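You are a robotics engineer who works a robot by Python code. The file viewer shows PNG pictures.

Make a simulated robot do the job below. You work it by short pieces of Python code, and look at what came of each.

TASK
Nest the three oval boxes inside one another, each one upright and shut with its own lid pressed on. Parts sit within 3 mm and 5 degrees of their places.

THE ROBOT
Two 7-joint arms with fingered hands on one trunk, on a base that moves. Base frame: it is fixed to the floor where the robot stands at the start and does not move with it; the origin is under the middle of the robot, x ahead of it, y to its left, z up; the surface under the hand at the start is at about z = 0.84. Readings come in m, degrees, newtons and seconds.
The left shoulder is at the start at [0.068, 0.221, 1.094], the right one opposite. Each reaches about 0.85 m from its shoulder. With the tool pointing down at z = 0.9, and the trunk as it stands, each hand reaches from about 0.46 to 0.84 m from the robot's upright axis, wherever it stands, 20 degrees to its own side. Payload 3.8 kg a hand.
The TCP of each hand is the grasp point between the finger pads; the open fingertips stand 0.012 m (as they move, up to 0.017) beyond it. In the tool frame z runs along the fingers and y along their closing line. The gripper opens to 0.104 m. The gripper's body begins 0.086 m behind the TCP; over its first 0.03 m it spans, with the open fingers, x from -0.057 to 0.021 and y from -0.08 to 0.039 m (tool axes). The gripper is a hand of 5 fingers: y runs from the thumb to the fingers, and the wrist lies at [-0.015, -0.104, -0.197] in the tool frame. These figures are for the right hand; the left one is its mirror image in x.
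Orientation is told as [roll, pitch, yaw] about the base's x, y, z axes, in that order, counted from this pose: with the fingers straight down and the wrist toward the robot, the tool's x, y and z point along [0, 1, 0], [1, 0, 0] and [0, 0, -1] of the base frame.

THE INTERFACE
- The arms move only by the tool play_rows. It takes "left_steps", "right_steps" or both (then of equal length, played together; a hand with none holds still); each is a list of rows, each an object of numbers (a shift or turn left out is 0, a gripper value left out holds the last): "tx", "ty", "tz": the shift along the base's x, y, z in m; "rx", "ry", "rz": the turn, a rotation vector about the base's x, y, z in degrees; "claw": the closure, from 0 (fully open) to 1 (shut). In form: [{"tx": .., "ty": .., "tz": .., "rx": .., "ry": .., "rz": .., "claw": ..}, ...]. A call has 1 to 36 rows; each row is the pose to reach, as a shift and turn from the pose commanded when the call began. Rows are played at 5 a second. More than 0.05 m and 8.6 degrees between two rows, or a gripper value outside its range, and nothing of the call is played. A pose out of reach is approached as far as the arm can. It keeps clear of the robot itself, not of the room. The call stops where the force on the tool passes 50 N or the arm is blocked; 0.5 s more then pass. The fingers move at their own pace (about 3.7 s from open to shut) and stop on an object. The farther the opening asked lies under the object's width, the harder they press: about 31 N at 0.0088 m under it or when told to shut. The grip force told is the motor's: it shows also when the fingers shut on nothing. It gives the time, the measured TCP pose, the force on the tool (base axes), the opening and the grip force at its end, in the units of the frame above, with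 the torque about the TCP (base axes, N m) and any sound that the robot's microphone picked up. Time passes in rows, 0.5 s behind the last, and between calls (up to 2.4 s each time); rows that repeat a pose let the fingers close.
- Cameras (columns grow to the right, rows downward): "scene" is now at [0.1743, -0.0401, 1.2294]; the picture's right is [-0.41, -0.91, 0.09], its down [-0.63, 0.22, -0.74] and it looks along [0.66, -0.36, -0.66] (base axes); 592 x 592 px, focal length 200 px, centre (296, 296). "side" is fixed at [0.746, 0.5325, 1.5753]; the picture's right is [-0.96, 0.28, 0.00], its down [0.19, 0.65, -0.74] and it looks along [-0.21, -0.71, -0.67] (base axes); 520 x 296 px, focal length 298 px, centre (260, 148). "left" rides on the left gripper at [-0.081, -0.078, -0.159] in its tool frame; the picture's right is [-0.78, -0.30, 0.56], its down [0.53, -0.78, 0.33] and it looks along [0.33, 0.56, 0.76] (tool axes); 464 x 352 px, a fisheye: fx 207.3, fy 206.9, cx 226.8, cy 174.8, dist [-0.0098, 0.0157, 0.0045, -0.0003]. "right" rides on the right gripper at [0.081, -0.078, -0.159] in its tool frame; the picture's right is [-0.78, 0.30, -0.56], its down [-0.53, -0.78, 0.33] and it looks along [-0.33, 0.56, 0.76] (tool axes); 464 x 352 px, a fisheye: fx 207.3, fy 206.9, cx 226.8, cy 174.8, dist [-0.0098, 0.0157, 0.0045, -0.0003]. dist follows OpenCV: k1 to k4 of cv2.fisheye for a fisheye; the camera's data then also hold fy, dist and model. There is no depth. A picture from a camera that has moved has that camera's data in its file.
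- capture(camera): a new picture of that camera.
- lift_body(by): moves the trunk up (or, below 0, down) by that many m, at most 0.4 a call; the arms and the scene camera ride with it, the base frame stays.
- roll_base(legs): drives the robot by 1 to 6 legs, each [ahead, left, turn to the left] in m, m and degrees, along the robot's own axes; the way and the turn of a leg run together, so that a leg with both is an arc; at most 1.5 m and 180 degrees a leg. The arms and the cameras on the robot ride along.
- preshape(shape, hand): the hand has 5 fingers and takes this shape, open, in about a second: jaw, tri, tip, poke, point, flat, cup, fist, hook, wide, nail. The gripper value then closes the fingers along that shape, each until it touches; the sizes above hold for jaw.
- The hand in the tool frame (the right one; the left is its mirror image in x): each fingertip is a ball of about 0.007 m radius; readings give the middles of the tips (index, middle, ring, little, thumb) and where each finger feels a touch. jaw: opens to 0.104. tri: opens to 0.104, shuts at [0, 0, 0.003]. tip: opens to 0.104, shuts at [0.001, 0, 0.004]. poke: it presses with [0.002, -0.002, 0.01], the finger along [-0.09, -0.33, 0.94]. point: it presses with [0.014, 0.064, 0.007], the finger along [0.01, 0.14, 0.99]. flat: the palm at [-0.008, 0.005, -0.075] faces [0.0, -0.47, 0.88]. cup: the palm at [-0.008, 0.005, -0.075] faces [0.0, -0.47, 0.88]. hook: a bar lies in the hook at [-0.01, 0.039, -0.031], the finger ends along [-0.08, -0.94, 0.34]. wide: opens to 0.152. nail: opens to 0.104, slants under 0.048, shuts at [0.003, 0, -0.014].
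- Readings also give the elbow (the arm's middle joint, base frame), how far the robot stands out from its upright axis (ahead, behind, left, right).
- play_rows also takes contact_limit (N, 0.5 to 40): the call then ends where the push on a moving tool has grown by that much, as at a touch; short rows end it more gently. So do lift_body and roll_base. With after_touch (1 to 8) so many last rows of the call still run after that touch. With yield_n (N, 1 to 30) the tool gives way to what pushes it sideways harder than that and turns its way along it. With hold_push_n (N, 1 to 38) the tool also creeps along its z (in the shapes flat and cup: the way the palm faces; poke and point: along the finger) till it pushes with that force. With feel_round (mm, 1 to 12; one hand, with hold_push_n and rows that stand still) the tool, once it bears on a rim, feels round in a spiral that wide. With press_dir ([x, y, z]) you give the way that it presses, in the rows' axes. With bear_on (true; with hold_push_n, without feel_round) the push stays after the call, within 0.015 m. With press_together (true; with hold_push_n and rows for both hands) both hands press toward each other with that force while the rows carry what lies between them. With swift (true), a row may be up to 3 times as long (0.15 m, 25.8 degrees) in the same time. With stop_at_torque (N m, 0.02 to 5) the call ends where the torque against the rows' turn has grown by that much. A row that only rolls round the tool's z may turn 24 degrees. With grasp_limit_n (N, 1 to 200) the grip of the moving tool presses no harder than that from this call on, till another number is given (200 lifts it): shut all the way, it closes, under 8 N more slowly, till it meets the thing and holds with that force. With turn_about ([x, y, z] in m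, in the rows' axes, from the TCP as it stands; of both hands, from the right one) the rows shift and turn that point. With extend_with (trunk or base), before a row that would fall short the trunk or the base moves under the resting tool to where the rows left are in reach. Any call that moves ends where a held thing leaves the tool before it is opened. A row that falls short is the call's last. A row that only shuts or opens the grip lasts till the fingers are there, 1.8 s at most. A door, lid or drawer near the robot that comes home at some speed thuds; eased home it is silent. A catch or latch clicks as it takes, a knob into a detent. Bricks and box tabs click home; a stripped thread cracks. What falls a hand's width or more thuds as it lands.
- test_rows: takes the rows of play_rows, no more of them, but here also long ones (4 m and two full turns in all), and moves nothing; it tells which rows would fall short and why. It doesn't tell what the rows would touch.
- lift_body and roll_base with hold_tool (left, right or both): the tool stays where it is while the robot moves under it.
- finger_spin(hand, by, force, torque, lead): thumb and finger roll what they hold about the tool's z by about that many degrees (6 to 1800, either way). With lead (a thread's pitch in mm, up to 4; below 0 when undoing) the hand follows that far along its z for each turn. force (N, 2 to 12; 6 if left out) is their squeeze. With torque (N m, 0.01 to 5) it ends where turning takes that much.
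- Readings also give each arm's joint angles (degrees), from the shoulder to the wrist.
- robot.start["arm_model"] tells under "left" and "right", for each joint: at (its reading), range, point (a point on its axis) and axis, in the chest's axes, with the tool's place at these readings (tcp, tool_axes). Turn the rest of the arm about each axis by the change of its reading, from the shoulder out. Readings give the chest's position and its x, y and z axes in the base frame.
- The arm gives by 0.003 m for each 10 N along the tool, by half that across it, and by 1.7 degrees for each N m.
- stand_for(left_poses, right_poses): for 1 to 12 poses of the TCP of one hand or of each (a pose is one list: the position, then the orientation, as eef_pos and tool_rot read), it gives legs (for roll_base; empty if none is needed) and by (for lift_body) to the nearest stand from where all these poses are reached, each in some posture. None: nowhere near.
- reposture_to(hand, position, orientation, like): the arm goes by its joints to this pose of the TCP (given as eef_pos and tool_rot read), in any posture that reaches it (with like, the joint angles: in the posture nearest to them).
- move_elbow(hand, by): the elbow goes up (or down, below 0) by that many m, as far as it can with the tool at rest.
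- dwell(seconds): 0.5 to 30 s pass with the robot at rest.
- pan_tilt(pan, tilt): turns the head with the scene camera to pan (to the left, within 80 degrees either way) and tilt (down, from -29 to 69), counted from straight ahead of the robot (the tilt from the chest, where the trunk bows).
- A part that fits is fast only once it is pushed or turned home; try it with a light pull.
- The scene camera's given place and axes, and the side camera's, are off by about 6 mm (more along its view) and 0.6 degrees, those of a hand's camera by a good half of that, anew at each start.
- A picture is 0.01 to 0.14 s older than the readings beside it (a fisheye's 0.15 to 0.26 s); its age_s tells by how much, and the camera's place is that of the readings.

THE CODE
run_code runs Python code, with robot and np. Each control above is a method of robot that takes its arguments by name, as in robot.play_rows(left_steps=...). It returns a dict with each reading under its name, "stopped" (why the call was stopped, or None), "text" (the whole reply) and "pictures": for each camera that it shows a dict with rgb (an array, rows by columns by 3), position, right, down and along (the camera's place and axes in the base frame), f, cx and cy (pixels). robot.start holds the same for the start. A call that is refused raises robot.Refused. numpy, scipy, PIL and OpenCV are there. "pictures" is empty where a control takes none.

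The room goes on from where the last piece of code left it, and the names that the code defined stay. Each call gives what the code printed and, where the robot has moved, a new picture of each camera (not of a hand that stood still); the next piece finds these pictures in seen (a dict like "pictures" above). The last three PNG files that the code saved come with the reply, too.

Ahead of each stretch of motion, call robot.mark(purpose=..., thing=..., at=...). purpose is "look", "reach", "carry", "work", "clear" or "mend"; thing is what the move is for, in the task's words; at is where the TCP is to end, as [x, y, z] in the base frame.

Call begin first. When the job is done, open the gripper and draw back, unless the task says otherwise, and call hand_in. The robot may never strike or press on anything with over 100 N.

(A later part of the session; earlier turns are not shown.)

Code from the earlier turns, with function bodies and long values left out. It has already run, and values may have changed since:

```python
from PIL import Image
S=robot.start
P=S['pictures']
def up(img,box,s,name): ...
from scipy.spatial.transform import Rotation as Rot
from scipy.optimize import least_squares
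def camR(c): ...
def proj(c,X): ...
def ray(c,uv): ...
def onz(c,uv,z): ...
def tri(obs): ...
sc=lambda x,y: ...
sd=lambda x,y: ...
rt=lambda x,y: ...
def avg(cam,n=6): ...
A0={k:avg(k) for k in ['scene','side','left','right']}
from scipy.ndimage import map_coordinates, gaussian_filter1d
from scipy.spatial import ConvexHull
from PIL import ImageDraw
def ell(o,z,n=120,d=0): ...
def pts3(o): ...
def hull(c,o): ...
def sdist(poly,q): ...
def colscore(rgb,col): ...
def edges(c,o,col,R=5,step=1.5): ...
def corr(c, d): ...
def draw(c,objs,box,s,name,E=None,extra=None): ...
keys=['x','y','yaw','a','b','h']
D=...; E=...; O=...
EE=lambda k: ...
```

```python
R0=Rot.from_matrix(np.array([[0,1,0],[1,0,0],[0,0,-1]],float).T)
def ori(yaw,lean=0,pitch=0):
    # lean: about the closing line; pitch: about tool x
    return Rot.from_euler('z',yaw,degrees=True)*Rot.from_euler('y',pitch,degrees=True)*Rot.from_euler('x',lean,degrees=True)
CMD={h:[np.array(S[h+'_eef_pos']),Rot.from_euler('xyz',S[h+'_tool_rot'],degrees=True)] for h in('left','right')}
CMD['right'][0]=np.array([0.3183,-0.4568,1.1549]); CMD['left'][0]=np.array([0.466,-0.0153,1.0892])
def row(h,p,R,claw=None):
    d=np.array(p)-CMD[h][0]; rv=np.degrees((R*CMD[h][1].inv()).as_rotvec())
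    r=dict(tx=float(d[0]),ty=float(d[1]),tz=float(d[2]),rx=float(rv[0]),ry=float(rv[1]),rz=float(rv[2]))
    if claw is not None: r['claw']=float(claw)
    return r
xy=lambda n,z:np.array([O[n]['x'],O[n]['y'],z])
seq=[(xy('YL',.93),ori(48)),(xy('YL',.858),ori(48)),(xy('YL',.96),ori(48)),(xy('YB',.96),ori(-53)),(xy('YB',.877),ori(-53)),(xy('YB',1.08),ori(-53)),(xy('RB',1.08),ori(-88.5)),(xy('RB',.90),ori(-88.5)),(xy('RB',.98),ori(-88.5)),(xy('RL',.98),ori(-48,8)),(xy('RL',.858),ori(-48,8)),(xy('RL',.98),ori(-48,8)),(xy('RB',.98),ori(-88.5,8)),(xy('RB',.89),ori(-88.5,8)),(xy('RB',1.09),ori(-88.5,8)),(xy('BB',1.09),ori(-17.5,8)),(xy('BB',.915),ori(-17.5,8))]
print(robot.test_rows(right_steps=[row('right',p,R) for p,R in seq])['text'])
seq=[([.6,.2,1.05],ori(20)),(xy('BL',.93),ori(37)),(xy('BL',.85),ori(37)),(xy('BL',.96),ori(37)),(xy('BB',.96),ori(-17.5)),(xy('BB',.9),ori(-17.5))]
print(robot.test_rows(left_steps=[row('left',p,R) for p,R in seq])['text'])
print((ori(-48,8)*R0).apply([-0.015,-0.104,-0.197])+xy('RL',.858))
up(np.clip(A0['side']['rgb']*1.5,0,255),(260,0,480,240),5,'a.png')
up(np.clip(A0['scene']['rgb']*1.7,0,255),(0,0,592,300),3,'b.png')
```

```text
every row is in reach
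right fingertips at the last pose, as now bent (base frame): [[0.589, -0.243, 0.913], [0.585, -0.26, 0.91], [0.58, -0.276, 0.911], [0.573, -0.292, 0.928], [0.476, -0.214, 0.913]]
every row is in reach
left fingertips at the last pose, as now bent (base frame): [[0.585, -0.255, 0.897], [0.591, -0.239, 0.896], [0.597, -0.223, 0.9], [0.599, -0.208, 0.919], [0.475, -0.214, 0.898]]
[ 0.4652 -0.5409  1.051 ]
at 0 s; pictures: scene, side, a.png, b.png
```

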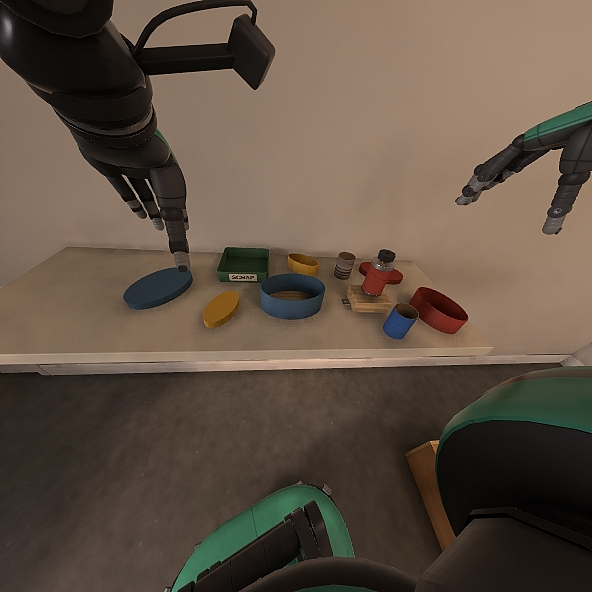

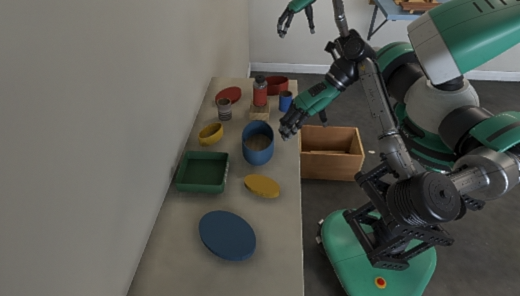

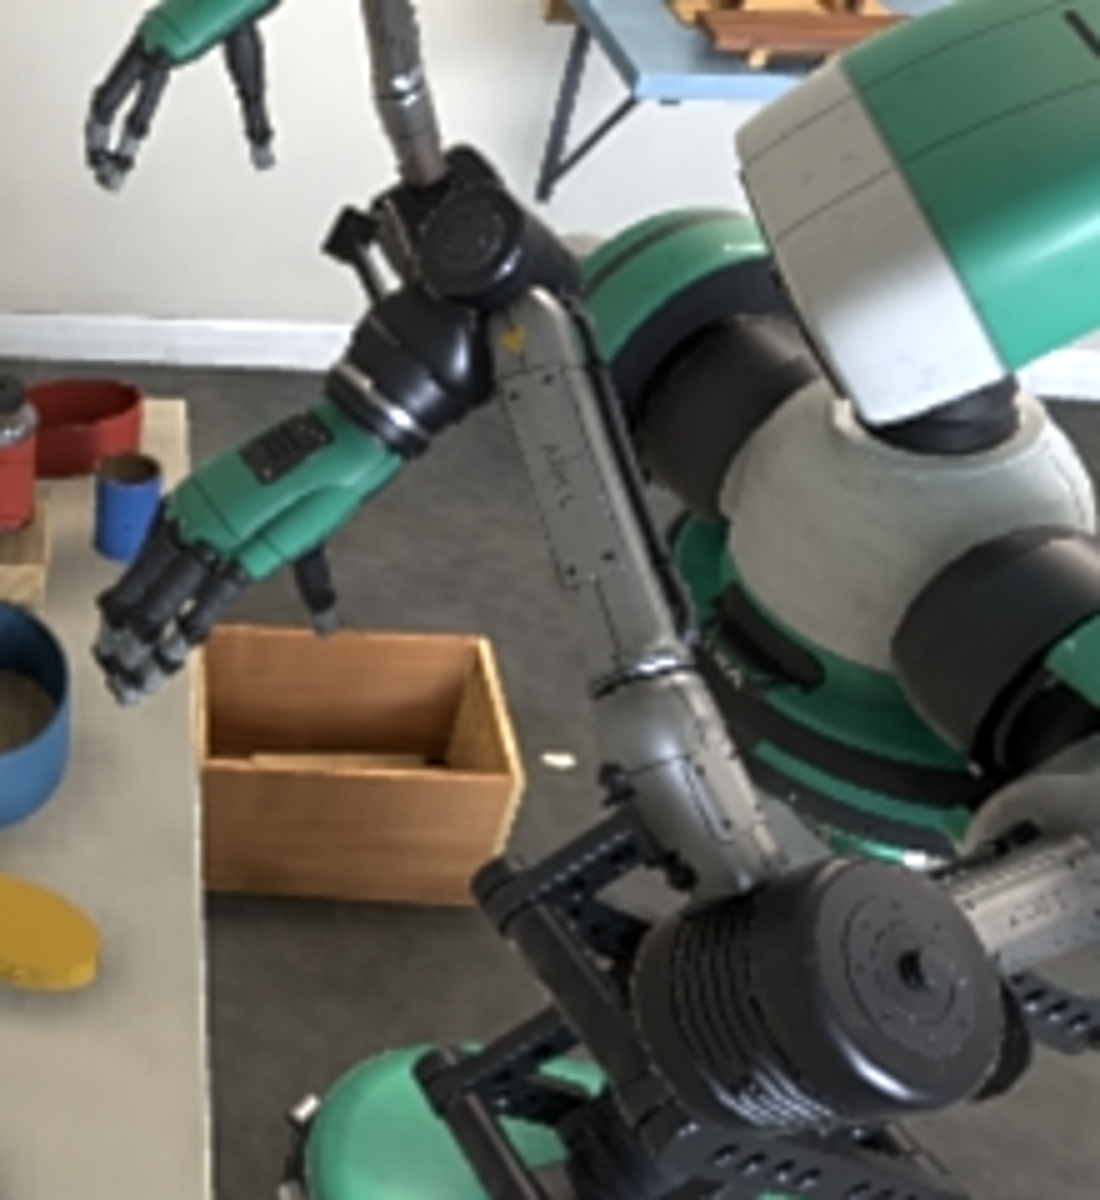

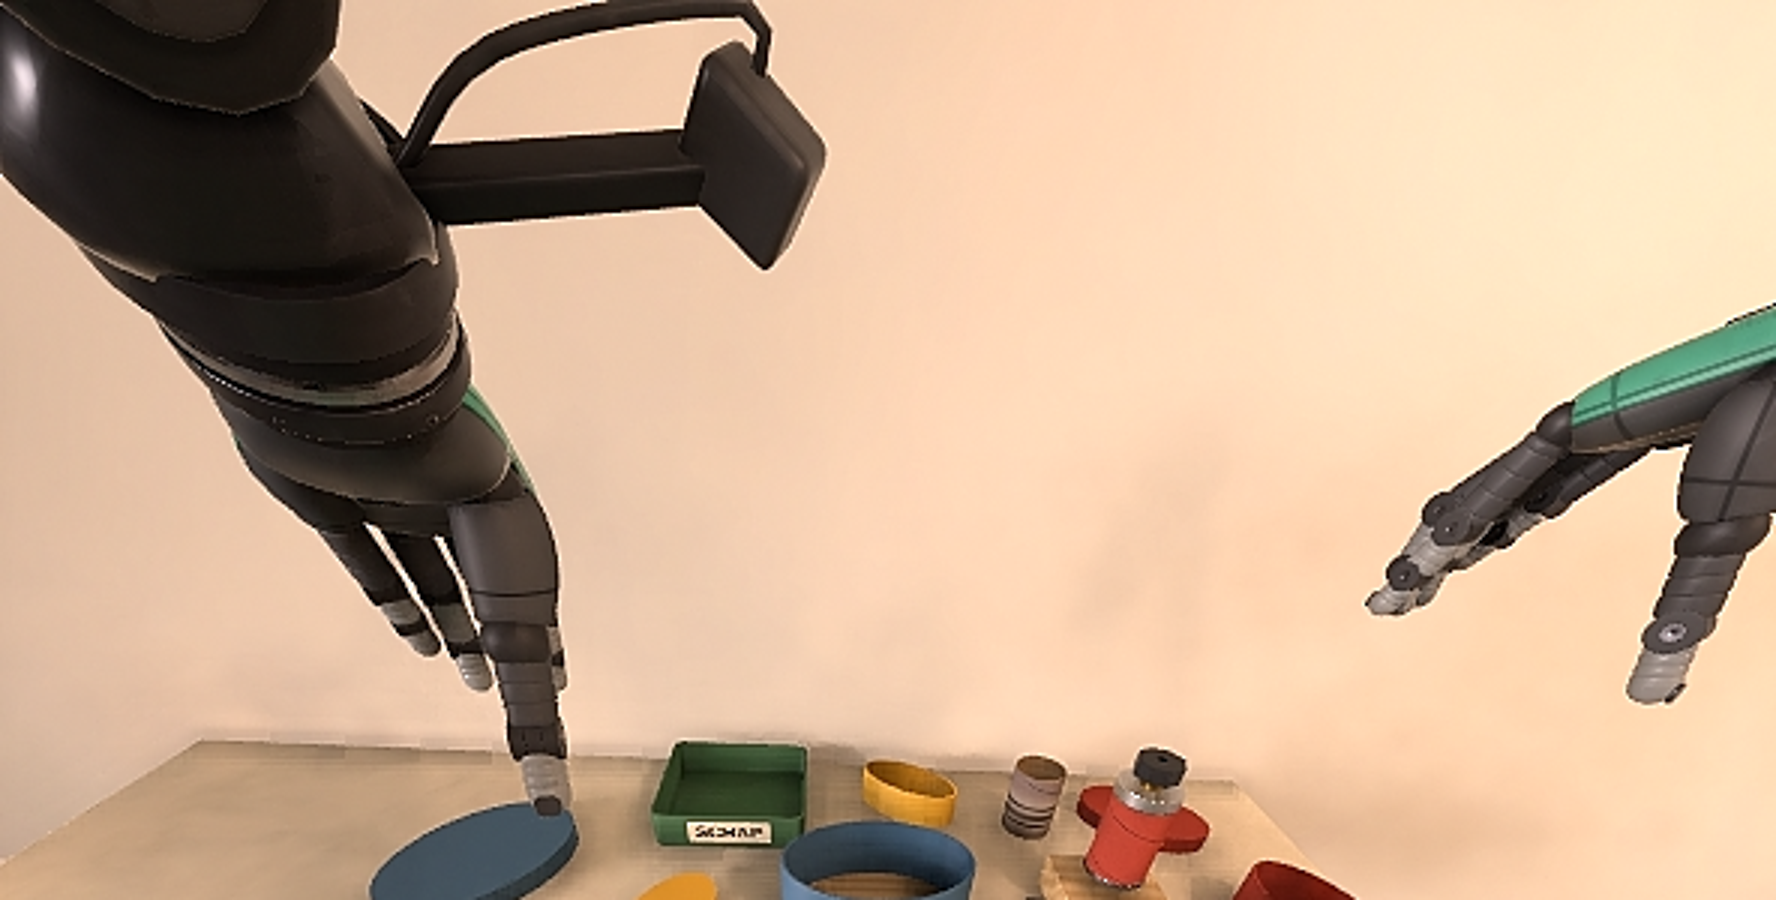

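```python
from scipy.interpolate import PchipInterpolator
CLAW={'left':0.,'right':0.}
def path(h,wps,n=None,vmax=0.04,rmax=7.):
    # wps: list of (pos,R[,claw]); smooth path from the commanded pose
    V=[np.r_[0,0,0,0,0,0,CLAW[h]]]; usec=False
    for w in wps:
        r=row(h,w[0],w[1]); c=V[-1][6]
        if len(w)>2 and w[2] is not None: c=w[2]; usec=True
        V.append(np.r_[[r[k] for k in('tx','ty','tz','rx','ry','rz')],c])
    V=np.array(V); dV=np.diff(V,axis=0)
    seg=np.maximum.reduce([np.linalg.norm(dV[:,:3],axis=1)/vmax,np.linalg.norm(dV[:,3:6],axis=1)/rmax,np.abs(dV[:,6])/.06,np.full(len(dV),1e-3)])
    s=np.r_[0,np.cumsum(seg)]; f=PchipInterpolator(s/s[-1],V)
    def mk(n):
        t=(np.arange(n)+.5)/n; v=np.minimum(1,np.minimum(t,1-t)/min(.5,3.5/n)); v=np.sin(v*np.pi/2); u=np.cumsum(v)/v.sum(); return f(np.clip(u,0,1))
    if n is None:
        for n in range(2,37):
            Q=mk(n); d=np.diff(np.vstack([V[:1],Q]),axis=0)
            if np.linalg.norm(d[:,:3],axis=1).max()<=vmax*1.1 and np.linalg.norm(d[:,3:6],axis=1).max()<=rmax*1.1 and np.abs(d[:,6]).max()<.08: break
    Q=mk(n); ks=['tx','ty','tz','rx','ry','rz']+(['claw'] if usec else [])
    Q[:,6]=np.clip(Q[:,6],0,1)
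    return [{k:float(q[i]) for i,k in enumerate(ks)} for q in Q]
LAST={'r':S}
def show(r,h):
    print('t',r['t'],'stopped',r['stopped'])
    for k,v in r.items():
        if k.startswith(h) or (k not in S and not k.startswith(('left','right'))): print(' ',k,v)
    print('  cmd',CMD[h][0],CMD[h][1].as_euler('xyz',degrees=True),'chest',r['chest position'])
def play(rows,**kw):
    r=robot.play_rows(**{h+'_steps':v for h,v in rows.items()},**kw); LAST['r']=r
    for h,v in rows.items():
        l=v[-1]
        for q in v:
            if 'claw' in q: CLAW[h]=q['claw']
        if r['stopped'] or 'hold_push_n' in kw or 'yield_n' in kw:
            CMD[h]=[np.array(r[h+'_eef_pos']),Rot.from_euler('xyz',r[h+'_tool_rot'],degrees=True)]
        else:
            CMD[h]=[CMD[h][0]+[l.get(k,0) for k in('tx','ty','tz')],Rot.from_rotvec(np.radians([l.get(k,0) for k in('rx','ry','rz')]))*CMD[h][1]]
        show(r,h)
    ex=[l for l in r['text'].split('\n') if not any(l.startswith(k) for k in list(S.keys())[3:]+['t:','left_','right_'])]
    print('TEXT:',ex)
    return r
def grasp_pos(o,R,z,xo=-0.002,yo=0.):
    p=np.array([o['x'],o['y'],z]); return p-(R*R0).apply([xo,yo,0])
Ry=ori(O['YL']['yaw']+90); g=grasp_pos(O['YL'],Ry,.905)
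robot.mark(purpose='reach',thing='lid of the small yellow box',at=[float(g[0]),float(g[1]),0.859])
r=robot.preshape(shape='tri',hand='right')
rr=path('right',[([.47,-.21,1.06],ori(25),.1),(g+[-.008,-.012,.06],ori(46),.18),(g,Ry,.18)])
ll=path('left',[([.60,.21,.99],ori(25))],n=len(rr)-5); ll+=[ll[-1]]*5
print(len(rr)); t=robot.test_rows(right_steps=rr,left_steps=ll)['text']; print(t)
if t.startswith('every row'): r=play({'right':rr,'left':ll})
```

```text
17
every row is in reach
left fingertips at the last pose, as now bent (base frame): [[0.655, 0.229, 0.987], [0.649, 0.245, 0.986], [0.643, 0.261, 0.99], [0.634, 0.273, 1.009], [0.547, 0.185, 0.988]]
right fingertips at the last pose, as now bent (base frame): [[0.6, -0.003, 0.902], [0.614, -0.014, 0.901], [0.582, -0.075, 0.955], [0.59, -0.083, 0.961], [0.529, -0.096, 0.903]]
t 4.8 stopped None
  right_eef_pos [0.5691, -0.0511, 0.9046]
  right_tool_rot [0.2, 0.0, 48.1]
  right_ft_force [-0.5, -0.6, -0.1]
  right_wrist_torque [-0.05, 0.01, 0.0]
  right_grip_width 0.0863
  right_grasp_force 0.1
  right_shape tri
  right_fingertips [[0.0091, 0.0485, 0.0048], [-0.0093, 0.0489, 0.0042], [-0.0248, -0.0069, -0.0565], [-0.0369, -0.0095, -0.0622], [0.0006, -0.0485, 0.0034]]
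  right_joint angles [-54.0, 142.4, 60.9, 98.4, 102.6, -37.5, 8.1]
  right_elbow [0.2962, -0.3794, 1.1817]
  right joints allow a turn about the tool's z of [50.0, -40.0]
  cmd [ 0.5679 -0.0521  0.905 ] [ 0.      0.     48.1757] chest [0.0287, 0.0001, 1.1012]
t 4.8 stopped None
  left_eef_pos [0.6012, 0.2102, 0.9898]
  left_tool_rot [0.0, -0.2, 24.9]
  left_ft_force [1.1, -0.2, 0.2]
  left_wrist_torque [0.02, 0.0, -0.03]
  left_grip_width 0.1038
  left_grasp_force 0.1
  left_shape jaw
  left_fingertips [[-0.0058, 0.0583, 0.0031], [0.011, 0.0581, 0.0045], [0.0276, 0.0592, -0.0001], [0.0433, 0.0574, -0.0191], [0.0, -0.0591, 0.002]]
  left_joint angles [104.1, 47.7, -77.8, 100.5, 57.7, -93.7, 72.7]
  left_elbow [0.2829, 0.418, 1.1082]
  left joints allow a turn about the tool's z of [150.0, -100.0]
  cmd [0.6  0.21 0.99] [ 0.  0. 25.] chest [0.0287, 0.0001, 1.1012]
TEXT: ["left joints allow a turn about the tool's z of: [150.0, -100.0]", "right joints allow a turn about the tool's z of: [50.0, -40.0]"]
at 5 s; pictures: scene, right, left, side
```

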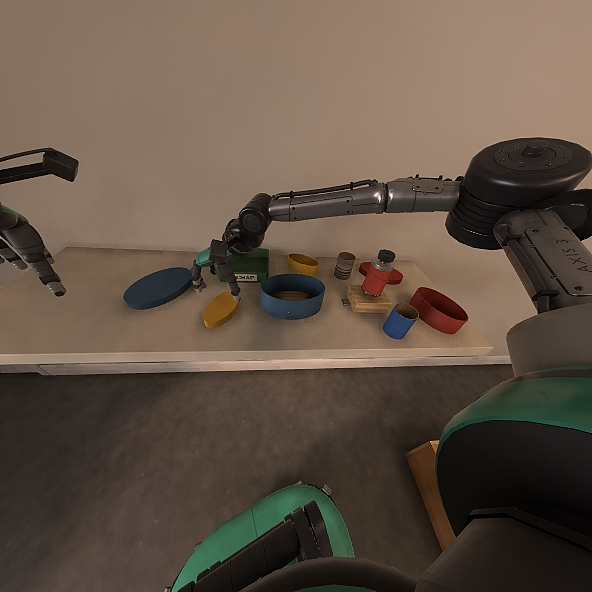

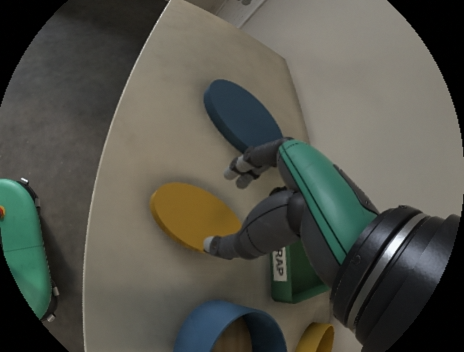

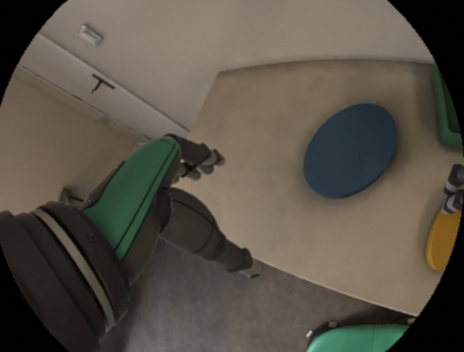

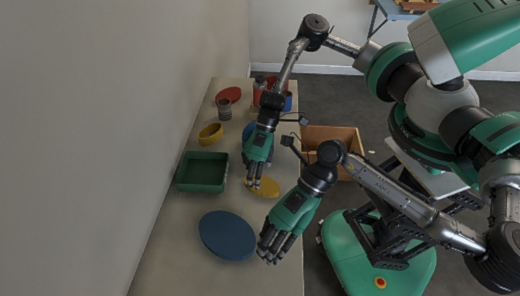

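```python
def nomcam(h,p,R):
    Rt=R*R0; return np.array(p)+Rt.apply([0.081 if h=='right' else -0.081,-0.078,-0.159])
A1={k:avg(k) for k in ['left','right']}
for h in A1: print(h,A1[h]['position'],nomcam(h,*CMD[h]),nomcam(h,LAST['r'][h+'_eef_pos'],Rot.from_euler('xyz',LAST['r'][h+'_tool_rot'],degrees=True)))
VW=[dict(cam=k,c=A0[k],objs=list(O),d=np.zeros(6)) for k in A0]
VW+=[dict(cam='right',c=A1['right'],objs=['YL','BL','BB','YB'],d=np.zeros(6)),dict(cam='left',c=A1['left'],objs=['BL','YL'],d=np.zeros(6))]
def vcam(v,DD=None,d=None): return corr(v['c'],(DD or D)[v['cam']]+(v['d'] if d is None else d))
def rob(d,sig=.4): d=d/sig; return np.sign(d)*np.sqrt(np.log1p(d*d))*.5
def bundle(Rs=(3,2)):
    global O,D
    for R in Rs:
        for v in VW: v['E']={n:edges(vcam(v),O[n],O[n]['col'],R,2.) for n in v['objs']}
        names=list(O); cams=list(D); hv=[v for v in VW if v['cam'] in('left','right')]
        def unpack(p):
            OO={n:dict(O[n],z=p[0],**dict(zip(keys,p[1+6*i:7+6*i]))) for i,n in enumerate(names)}
            DD={k:p[37+6*i:43+6*i] for i,k in enumerate(cams)}
            dd={id(v):p[61+6*i:67+6*i] for i,v in enumerate(hv)}
            return OO,DD,dd
        cache={}
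        def res(p):
            OO,DD,dd=unpack(p); r=[]
            for v in VW:
                d=dd.get(id(v),np.zeros(6)); C=None
                for n,e in v['E'].items():
                    if len(e)>6:
                        key=(id(v),n,tuple(d+DD[v['cam']]),tuple(OO[n][k] for k in keys+['z']))
                        if key not in cache:
                            C=C or vcam(v,DD,d); cache[key]=rob(sdist(hull(C,OO[n]),e))
                        r.append(cache[key])
            for k in cams:
                f=1 if k in('scene','side') else .55
                r.append(DD[k]/(f*np.array([.004,.004,.006,.4,.4,.4])))
            for d in dd.values(): r.append(d/np.array([.0005]*3+[.1]*3))
            r.append([(p[0]-.84)/.005])
            return np.concatenate(r)
        p0=np.r_[O['BB']['z'],[O[n][k] for n in names for k in keys],np.concatenate([D[k] for k in cams]),np.concatenate([v['d'] for v in hv])]
        xs=np.r_[.001,[.001,.001,1,.001,.001,.001]*6,[.001,.001,.001,.1,.1,.1]*(4+len(hv))]
        s=least_squares(res,p0,x_scale=xs,max_nfev=12); O,D,dd=unpack(s.x)
        for v in hv: v['d']=dd[id(v)]
    print('cost',s.cost,len(s.fun))
    for n,o in O.items(): print(n,{k:round(float(v),4) for k,v in o.items() if k!='col'})
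    print(D); print([v['d'] for v in hv])
bundle()
v=VW[4]; draw(vcam(v),[O[n] for n in v['objs']],(130,60,350,352),5,'a.png',np.vstack(list(v['E'].values())))
up(np.clip(A1['right']['rgb']*1.5,0,255),(165,285,345,352),9,'b.png')
```

```text
left [0.5624 0.1044 1.1489] [0.5635 0.1036 1.149 ] [0.5641 0.1037 1.1485]
right [ 0.4568 -0.0566  1.0639] [ 0.4555 -0.0562  1.064 ] [ 0.4571 -0.0554  1.0639]
cost 64.2303343517376 1830
BB {'x': 0.5314, 'y': -0.2318, 'yaw': 72.3974, 'a': 0.0846, 'b': 0.0564, 'h': 0.0659, 'z': 0.8396}
YB {'x': 0.6844, 'y': -0.339, 'yaw': 36.6703, 'a': 0.0559, 'b': 0.0285, 'h': 0.038, 'z': 0.8396}
RB {'x': 0.3538, 'y': -0.5986, 'yaw': 1.6531, 'a': 0.0707, 'b': 0.0428, 'h': 0.0516, 'z': 0.8396}
BL {'x': 0.71, 'y': 0.0883, 'yaw': -52.5461, 'a': 0.0884, 'b': 0.0602, 'h': 0.0203, 'z': 0.8396}
YL {'x': 0.5689, 'y': -0.0522, 'yaw': -41.4507, 'a': 0.0598, 'b': 0.0332, 'h': 0.0207, 'z': 0.8396}
RL {'x': 0.567, 'y': -0.5919, 'yaw': 41.7775, 'a': 0.0745, 'b': 0.0462, 'h': 0.0197, 'z': 0.8396}
{'scene': array([ 0.0049,  0.001 , -0.0022,  0.2462,  0.3067, -0.0032]), 'side': array([ 0.0008,  0.0036, -0.0057, -0.1211,  0.1075, -0.1626]), 'left': array([ 0.0004,  0.0006, -0.0019, -0.4531,  0.0116, -0.1671]), 'right': array([-0.0002,  0.0016, -0.0021,  0.025 ,  0.1162,  0.0479])}
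[array([-0.0003,  0.0003,  0.    , -0.1012, -0.056 ,  0.0032]), array([-0.0001,  0.0001,  0.    , -0.0307, -0.0018, -0.0535]), array([ 0.0001,  0.    , -0.0001,  0.0359,  0.0259,  0.0634]), array([ 0.0003, -0.0002, -0.0001,  0.0076,  0.0584, -0.0378])]
at 5 s; pictures: a.png, b.png
```

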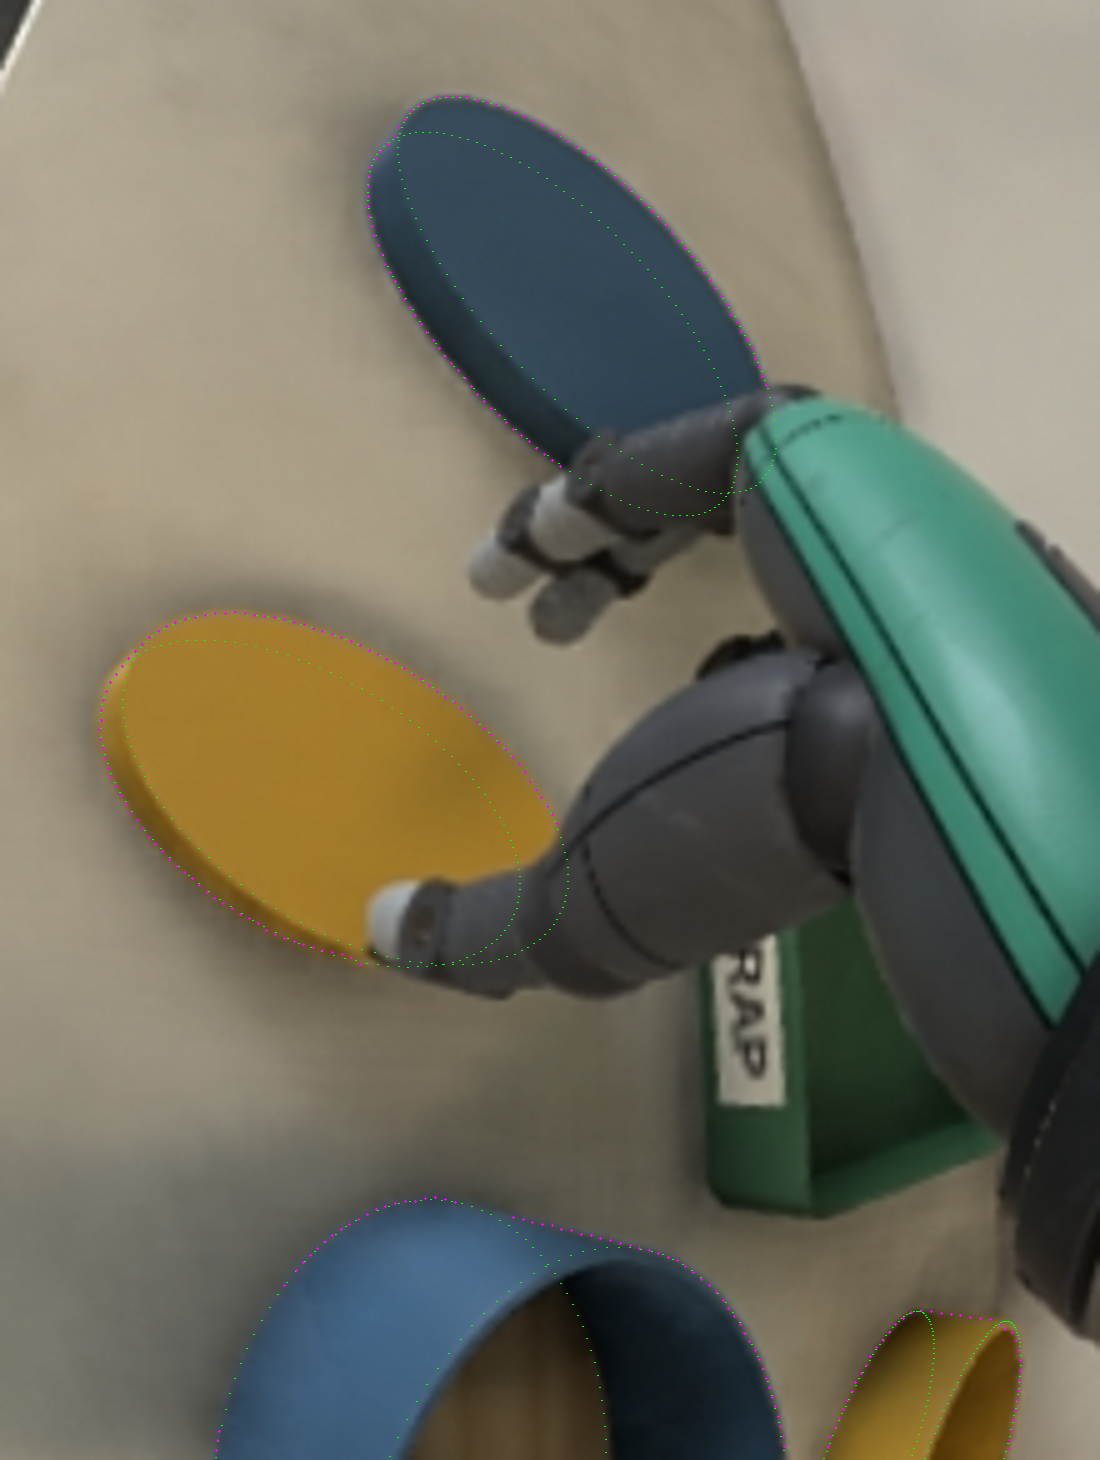

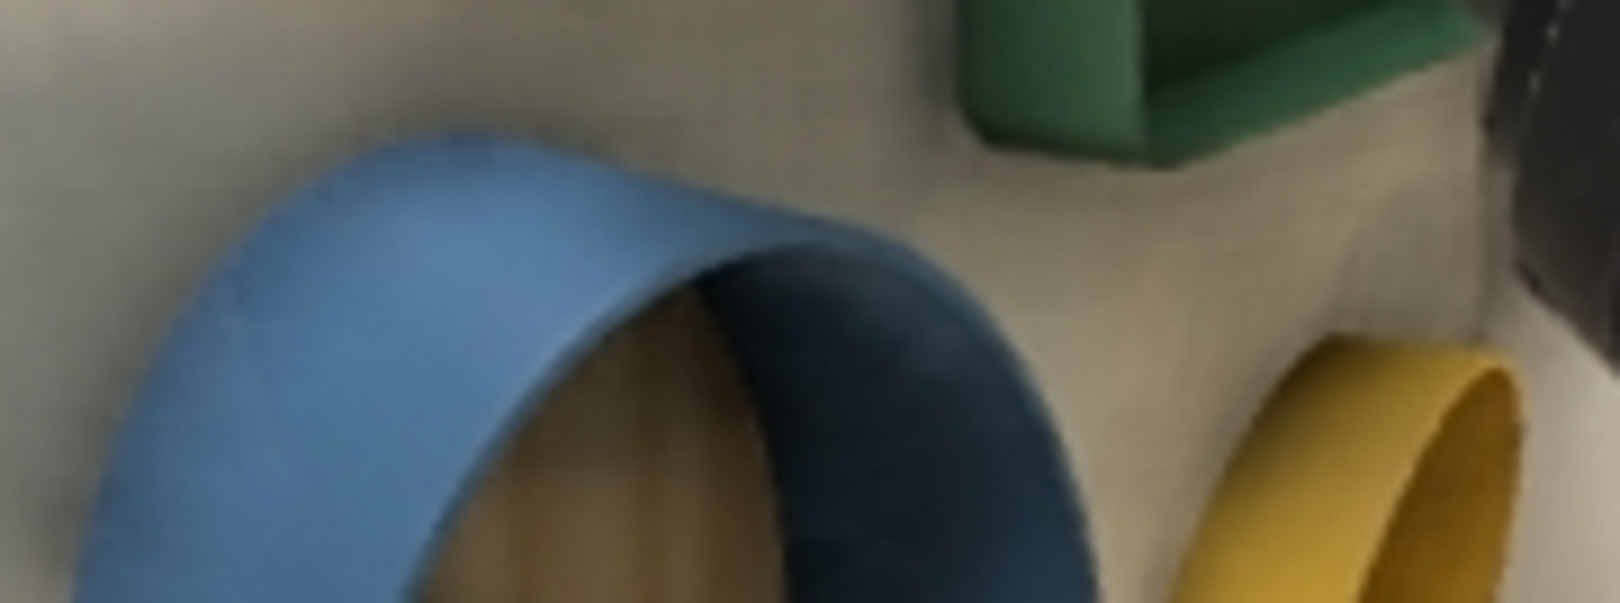

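```python
Ry=ori(O['YL']['yaw']+90); g=grasp_pos(O['YL'],Ry,.8578,0.)-[.0006,.0004,0]
robot.mark(purpose='reach',thing='lid of the small yellow box',at=[float(x) for x in g])
rr=path('right',[(g,Ry,.2)],vmax=.016)
rr+=[dict(rr[-1],claw=.5)]
r=play({'right':rr},grasp_limit_n=20)
```

```text
t 7.5 stopped None
  right_eef_pos [0.5692, -0.0533, 0.8589]
  right_tool_rot [0.3, 0.0, 48.5]
  right_ft_force [0.0, 0.4, 0.7]
  right_wrist_torque [0.02, -0.01, 0.01]
  right_grip_width 0.0605
  right_grasp_force 19.5
  right_shape tri
  right_fingertips [[0.009, 0.0356, 0.0035], [-0.0089, 0.0362, 0.0032], [-0.0252, -0.0072, -0.0613], [-0.0359, -0.0072, -0.0654], [0.0001, -0.0389, 0.0032]]
  right_touch [[0.0083, 0.0316, 0.0041], [-0.0084, 0.0316, 0.0041], None, None, [0.0017, -0.035, 0.003]]
  right_joint angles [-57.8, 143.6, 57.7, 97.9, 98.8, -32.2, 9.4]
  right_elbow [0.3067, -0.3727, 1.1677]
  right joints allow a turn about the tool's z of [40.0, -30.0]
  cmd [ 0.5683 -0.0526  0.8578] [ 0.      0.     48.5493] chest [0.0289, 0.0, 1.1011]
TEXT: ["right joints allow a turn about the tool's z of: [40.0, -30.0]"]
at 8 s; pictures: scene, right, side
```

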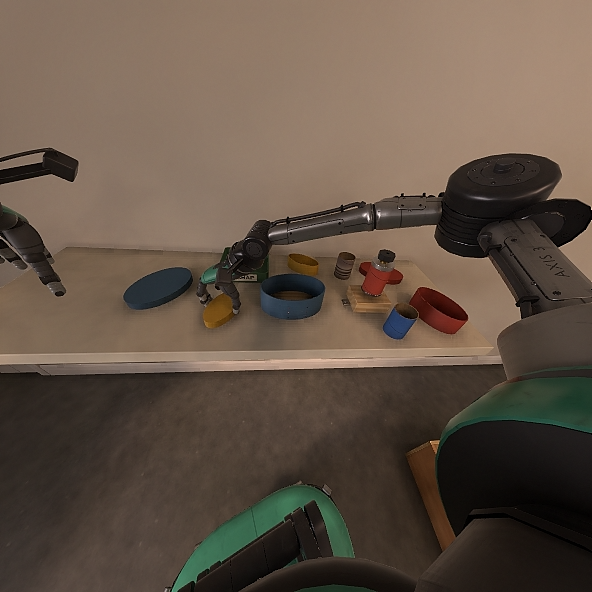

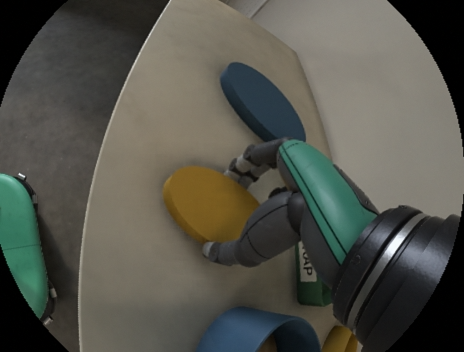

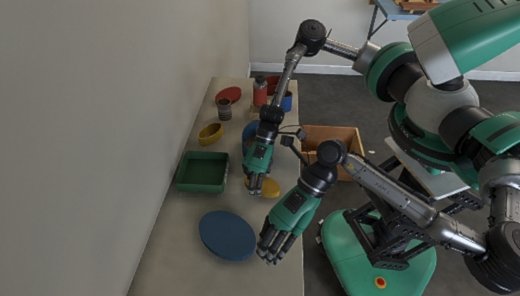

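```python
def fitobj(cs,o,free,Rs=(4,2,2),prior=None,sig=.4):
    o=dict(o); o.setdefault('tx',0.); o.setdefault('ty',0.); o0=dict(o)
    xs=np.array([1 if k in('yaw','tx','ty') else .001 for k in free])
    for R in Rs:
        Es=[edges(c,o,o['col'],R,1.5) for c in cs]
        def res(p):
            oo=dict(o,**dict(zip(free,p))); r=[rob(sdist(hull(c,oo),e),sig) for c,e in zip(cs,Es) if len(e)>5]
            if prior: r.append([(oo[k]-o0[k])/s for k,s in prior.items()])
            return np.concatenate(r)
        s=least_squares(res,[o[k] for k in free],x_scale=xs); o.update(zip(free,s.x))
    sdv=np.sqrt(np.diag(np.linalg.pinv(s.jac.T@s.jac)))
    print({k:(round(float(o[k]),4),round(float(d),4)) for k,d in zip(free,sdv)},'n',[len(e) for e in Es],'med',[round(float(np.median(np.abs(sdist(hull(c,o),e)))),2) for c,e in zip(cs,Es) if len(e)])
    return o,Es
def look(k,n=4):
    c=avg(k,n); return corr(c,D[k]),c
def toolpose(h,craw):
    # tool pose that belongs to a raw hand-camera pose
    Rc=Rot.from_matrix(camR(craw).T); Rt=Rc*MOUNT[h][1].inv(); return np.array(craw['position'])-Rt.apply(MOUNT[h][0]),Rt
c,craw=look('right'); cL,_=look('left'); cS,_=look('scene')
print(craw['position'],nomcam('right',*CMD['right']),nomcam('right',r['right_eef_pos'],Rot.from_euler('xyz',r['right_tool_rot'],degrees=True)))
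fitobj([c],O['BL'],['x','y','yaw']); fitobj([c],O['BB'],['x','y'])
o,Es=fitobj([c],O['YL'],['x','y','yaw'])
o2,Es=fitobj([c,cL,cS],O['YL'],['x','y','yaw','z','tx','ty'])
o3,_=fitobj([c],O['YL'],['x','y','yaw','z','tx','ty'])
G_YL=(c,o2)
draw(c,[o2],(150,140,300,280),7,'a.png',Es[0]); draw(cS,[o2],(185,270,260,335),12,'b.png',Es[2])
```

```text
[ 0.4575 -0.0591  1.0181] [ 0.456  -0.0574  1.0168] [ 0.4575 -0.0586  1.0183]
{'x': (0.713, 0.0003), 'y': (0.0877, 0.0004), 'yaw': (-51.836, 0.7702)} n [142] med [0.15]
{'x': (0.535, 0.0003), 'y': (-0.235, 0.0003)} n [67] med [0.35]
{'x': (0.571, 0.0002), 'y': (-0.0531, 0.0002), 'yaw': (-41.0121, 0.4131)} n [112] med [0.17]
{'x': (0.5711, 0.0003), 'y': (-0.0532, 0.0005), 'yaw': (-44.784, 0.7388), 'z': (0.8395, 0.0006), 'tx': (2.772, 2.0786), 'ty': (-7.5517, 1.778)} n [114, 33, 45] med [0.12, 0.18, 0.18]
{'x': (0.5696, 0.0009), 'y': (-0.0544, 0.0008), 'yaw': (-42.2663, 1.1233), 'z': (0.8423, 0.0018), 'tx': (0.0184, 2.437), 'ty': (-0.2009, 3.0264)} n [113] med [0.06]
at 8 s; pictures: a.png, b.png
```

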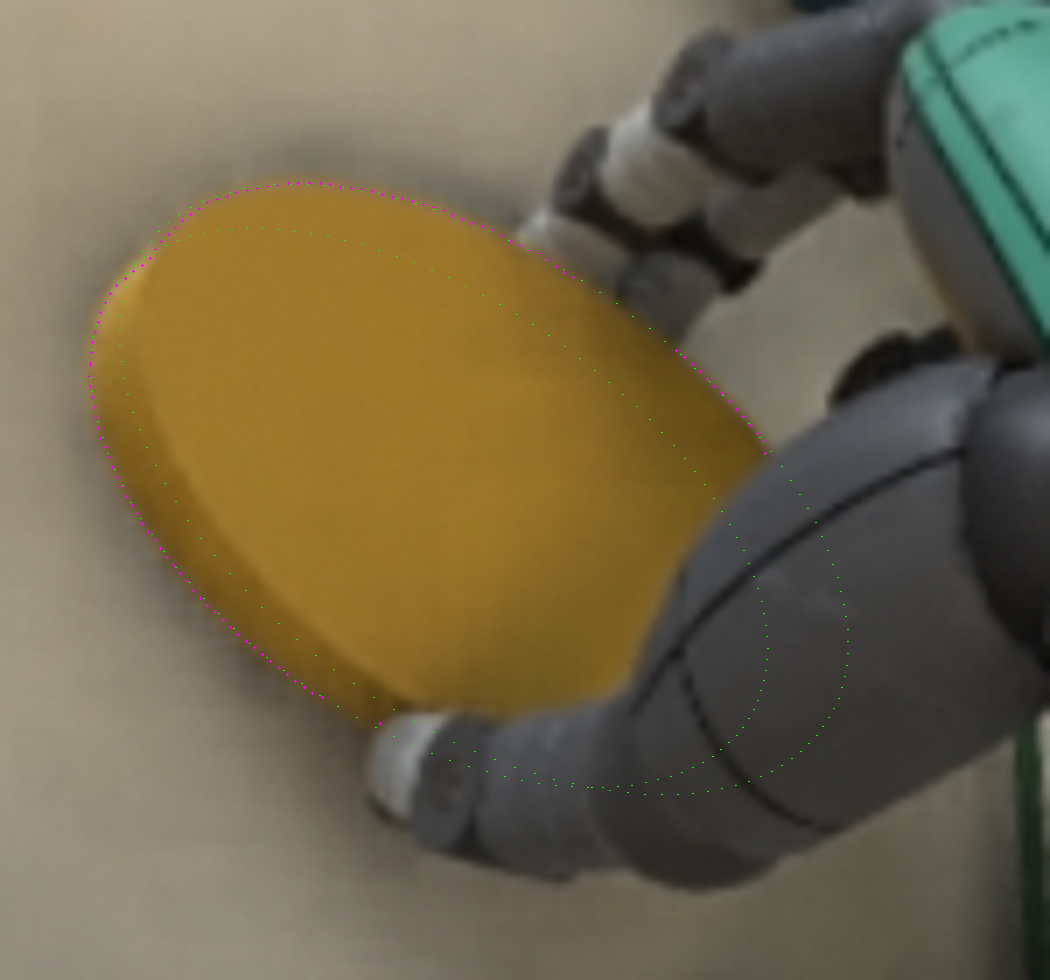

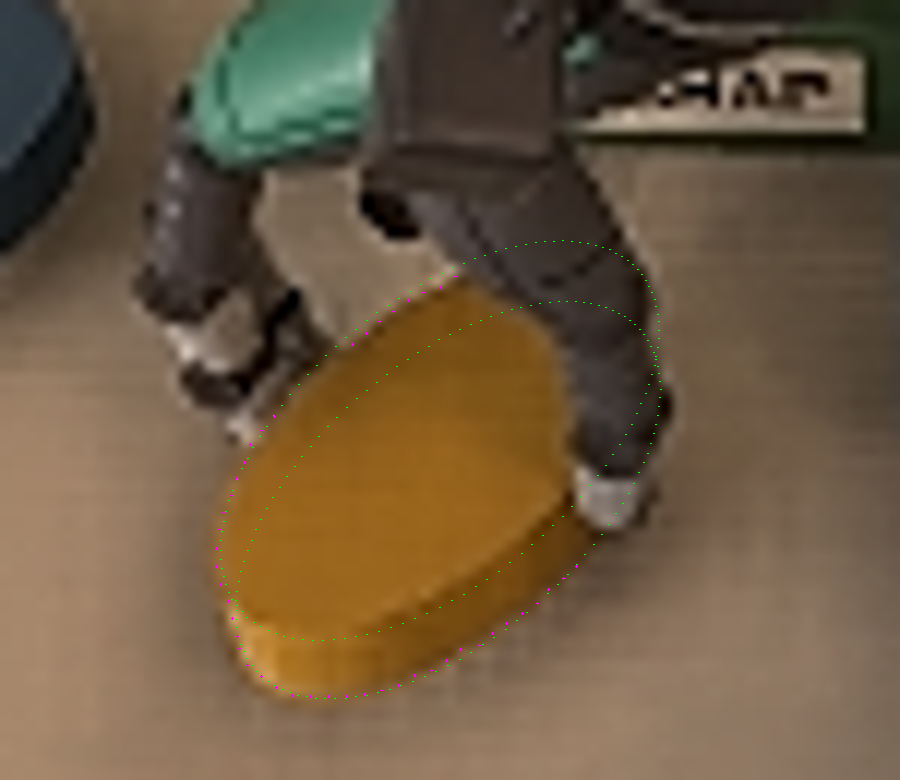

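```python
VW.append(dict(cam='right',c=craw,objs=['BL','BB','YB'],d=np.zeros(6)))
bundle()
def toppoly(c,o,d=0):
    oo=dict(o,a=o['a']+d,b=o['b']+d); p=proj(c,pts3(oo)[120:]); return p[ConvexHull(p).vertices]
def topedges(c,o,R=2.5,d=0):
    p=toppoly(c,o,d); t=np.roll(p,-1,0)-np.roll(p,1,0); n=np.stack([t[:,1],-t[:,0]],1); n/=np.linalg.norm(n,axis=1)[:,None]
    ins=-sdist(hull(c,o),p); img=np.asarray(c['rgb'],float); H,W=img.shape[:2]; out=[]
    for pi,ni,di in zip(p,n,ins):
        if di<3.5: continue
        rr=np.arange(-R-1,min(R+1,di-1.5),.2); q=pi+rr[:,None]*ni
        if q.min()<0 or q[:,0].max()>W-1 or q[:,1].max()>H-1: continue
        pr=np.stack([map_coordinates(img[...,k],[q[:,1],q[:,0]],order=1) for k in range(3)],1)
        if colscore(pr,o['col']).min()<0: continue
        g=np.abs(gaussian_filter1d(pr.mean(1),2,order=1,mode='nearest')); i=g.argmax()
        if i<4 or i>len(g)-5 or g[i]<.35: continue
        w=g[i-4:i+5]**3; out.append(pi+ni*(rr[i-4:i+5]@w/w.sum()))
    return np.array(out).reshape(-1,2)
def fitlid(cs,o,free,Rs=(4,2,2),prior=None,sig=.4,mask=None):
    o=dict(o); o.setdefault('tx',0.); o.setdefault('ty',0.); o0=dict(o)
    xs=np.array([1 if k in('yaw','tx','ty') else .001 for k in free])
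    for R in Rs:
        Es=[edges(c,o,o['col'],R,1.5) for c in cs]; Ts=[topedges(c,o) for c in cs]
        if mask: Es=[e[mask(c,e)] if len(e) else e for c,e in zip(cs,Es)]
        def res(p):
            oo=dict(o,**dict(zip(free,p))); r=[rob(sdist(hull(c,oo),e),sig) for c,e in zip(cs,Es) if len(e)>5]
            r+=[rob(sdist(toppoly(c,oo),e),sig) for c,e in zip(cs,Ts) if len(e)>3]
            if prior: r.append([(oo[k]-o0[k])/s for k,s in prior.items()])
            return np.concatenate(r)
        s=least_squares(res,[o[k] for k in free],x_scale=xs); o.update(zip(free,s.x))
    sdv=np.sqrt(np.diag(np.linalg.pinv(s.jac.T@s.jac)))
    print({k:(round(float(o[k]),4),round(float(d),4)) for k,d in zip(free,sdv)},'n',[len(e) for e in Es],[len(e) for e in Ts],'med',[round(float(np.median(np.abs(sdist(hull(c,o),e)))),2) for c,e in zip(cs,Es) if len(e)])
    return o,[np.vstack([a,b]) for a,b in zip(Es,Ts)]
c=vcam(VW[-1]); F6=['x','y','yaw','z','tx','ty']
print('before grasp'); fitlid([vcam(VW[4])],O['YL'],F6); fitlid([vcam(VW[4]),vcam(VW[0]),vcam(VW[5])],O['YL'],F6); fitlid([vcam(VW[4]),vcam(VW[0]),vcam(VW[5])],O['YL'],keys)
print('after')
o,Es=fitlid([c],O['YL'],['x','y','yaw'])
o3,_=fitlid([c],O['YL'],F6)
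o2,Es=fitlid([c,cL,cS],O['YL'],F6)
draw(c,[o],(150,140,300,280),7,'a.png',Es[0]); draw(cS,[o],(185,270,260,335),12,'b.png',Es[2])
```

```text
cost 72.5392648944737 2011
BB {'x': 0.5317, 'y': -0.2315, 'yaw': 72.2847, 'a': 0.0844, 'b': 0.0562, 'h': 0.0661, 'z': 0.8405}
YB {'x': 0.6849, 'y': -0.3385, 'yaw': 36.6085, 'a': 0.0559, 'b': 0.0284, 'h': 0.038, 'z': 0.8405}
RB {'x': 0.3546, 'y': -0.5975, 'yaw': 1.637, 'a': 0.0706, 'b': 0.0427, 'h': 0.0516, 'z': 0.8405}
BL {'x': 0.7101, 'y': 0.0882, 'yaw': -52.5372, 'a': 0.0882, 'b': 0.06, 'h': 0.0205, 'z': 0.8405}
YL {'x': 0.5693, 'y': -0.0521, 'yaw': -41.411, 'a': 0.0597, 'b': 0.0331, 'h': 0.0207, 'z': 0.8405}
RL {'x': 0.5676, 'y': -0.591, 'yaw': 41.7156, 'a': 0.0743, 'b': 0.0461, 'h': 0.0198, 'z': 0.8405}
{'scene': array([ 0.0048,  0.0006, -0.0017,  0.2897,  0.2809, -0.0008]), 'side': array([ 0.0009,  0.0033, -0.0048, -0.1203,  0.0848, -0.1468]), 'left': array([ 0.0003,  0.0003, -0.002 , -0.4379, -0.0007, -0.1785]), 'right': array([-0.0011,  0.0012, -0.0019,  0.106 ,  0.1875,  0.0605])}
[array([-0.0003,  0.0002,  0.0001, -0.1019, -0.0812,  0.0015]), array([-0.0001,  0.0001,  0.    , -0.0355,  0.0016, -0.0522]), array([ 0.0009,  0.0003, -0.0002, -0.0082,  0.099 , -0.0189]), array([ 0.0003, -0.0002, -0.0002,  0.0114,  0.081 , -0.0384]), array([-0.0009, -0.0003,  0.0002,  0.0656, -0.0619,  0.0836])]
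before grasp
{'x': (0.5693, 0.0003), 'y': (-0.0521, 0.0003), 'yaw': (-41.7927, 0.5465), 'z': (0.8407, 0.0007), 'tx': (0.7794, 0.9801), 'ty': (-1.3691, 0.6967)} n [132] [22] med [0.09]
{'x': (0.5694, 0.0002), 'y': (-0.0521, 0.0002), 'yaw': (-41.652, 0.3609), 'z': (0.8403, 0.0003), 'tx': (0.208, 0.5427), 'ty': (-1.0883, 0.4325)} n [131, 77, 48] [23, 29, 22] med [0.09, 0.09, 0.07]
{'x': (0.5695, 0.0003), 'y': (-0.0522, 0.0003), 'yaw': (-41.1805, 0.3132), 'a': (0.06, 0.0004), 'b': (0.0334, 0.0001), 'h': (0.02, 0.0003)} n [131, 76, 48] [23, 29, 22] med [0.09, 0.11, 0.1]
after
{'x': (0.5689, 0.0001), 'y': (-0.052, 0.0002), 'yaw': (-41.6012, 0.4036)} n [112] [23] med [0.16]
{'x': (0.5687, 0.0004), 'y': (-0.0525, 0.0005), 'yaw': (-42.5985, 0.6335), 'z': (0.8413, 0.0008), 'tx': (0.9497, 0.9027), 'ty': (-1.1897, 0.5399)} n [113] [23] med [0.06]
{'x': (0.5694, 0.0003), 'y': (-0.052, 0.0003), 'yaw': (-43.0522, 0.5969), 'z': (0.8398, 0.0005), 'tx': (0.1517, 0.7299), 'ty': (-2.0771, 0.4747)} n [113, 37, 48] [20, 19, 26] med [0.19, 0.14, 0.23]
at 8 s; pictures: a.png, b.png
```

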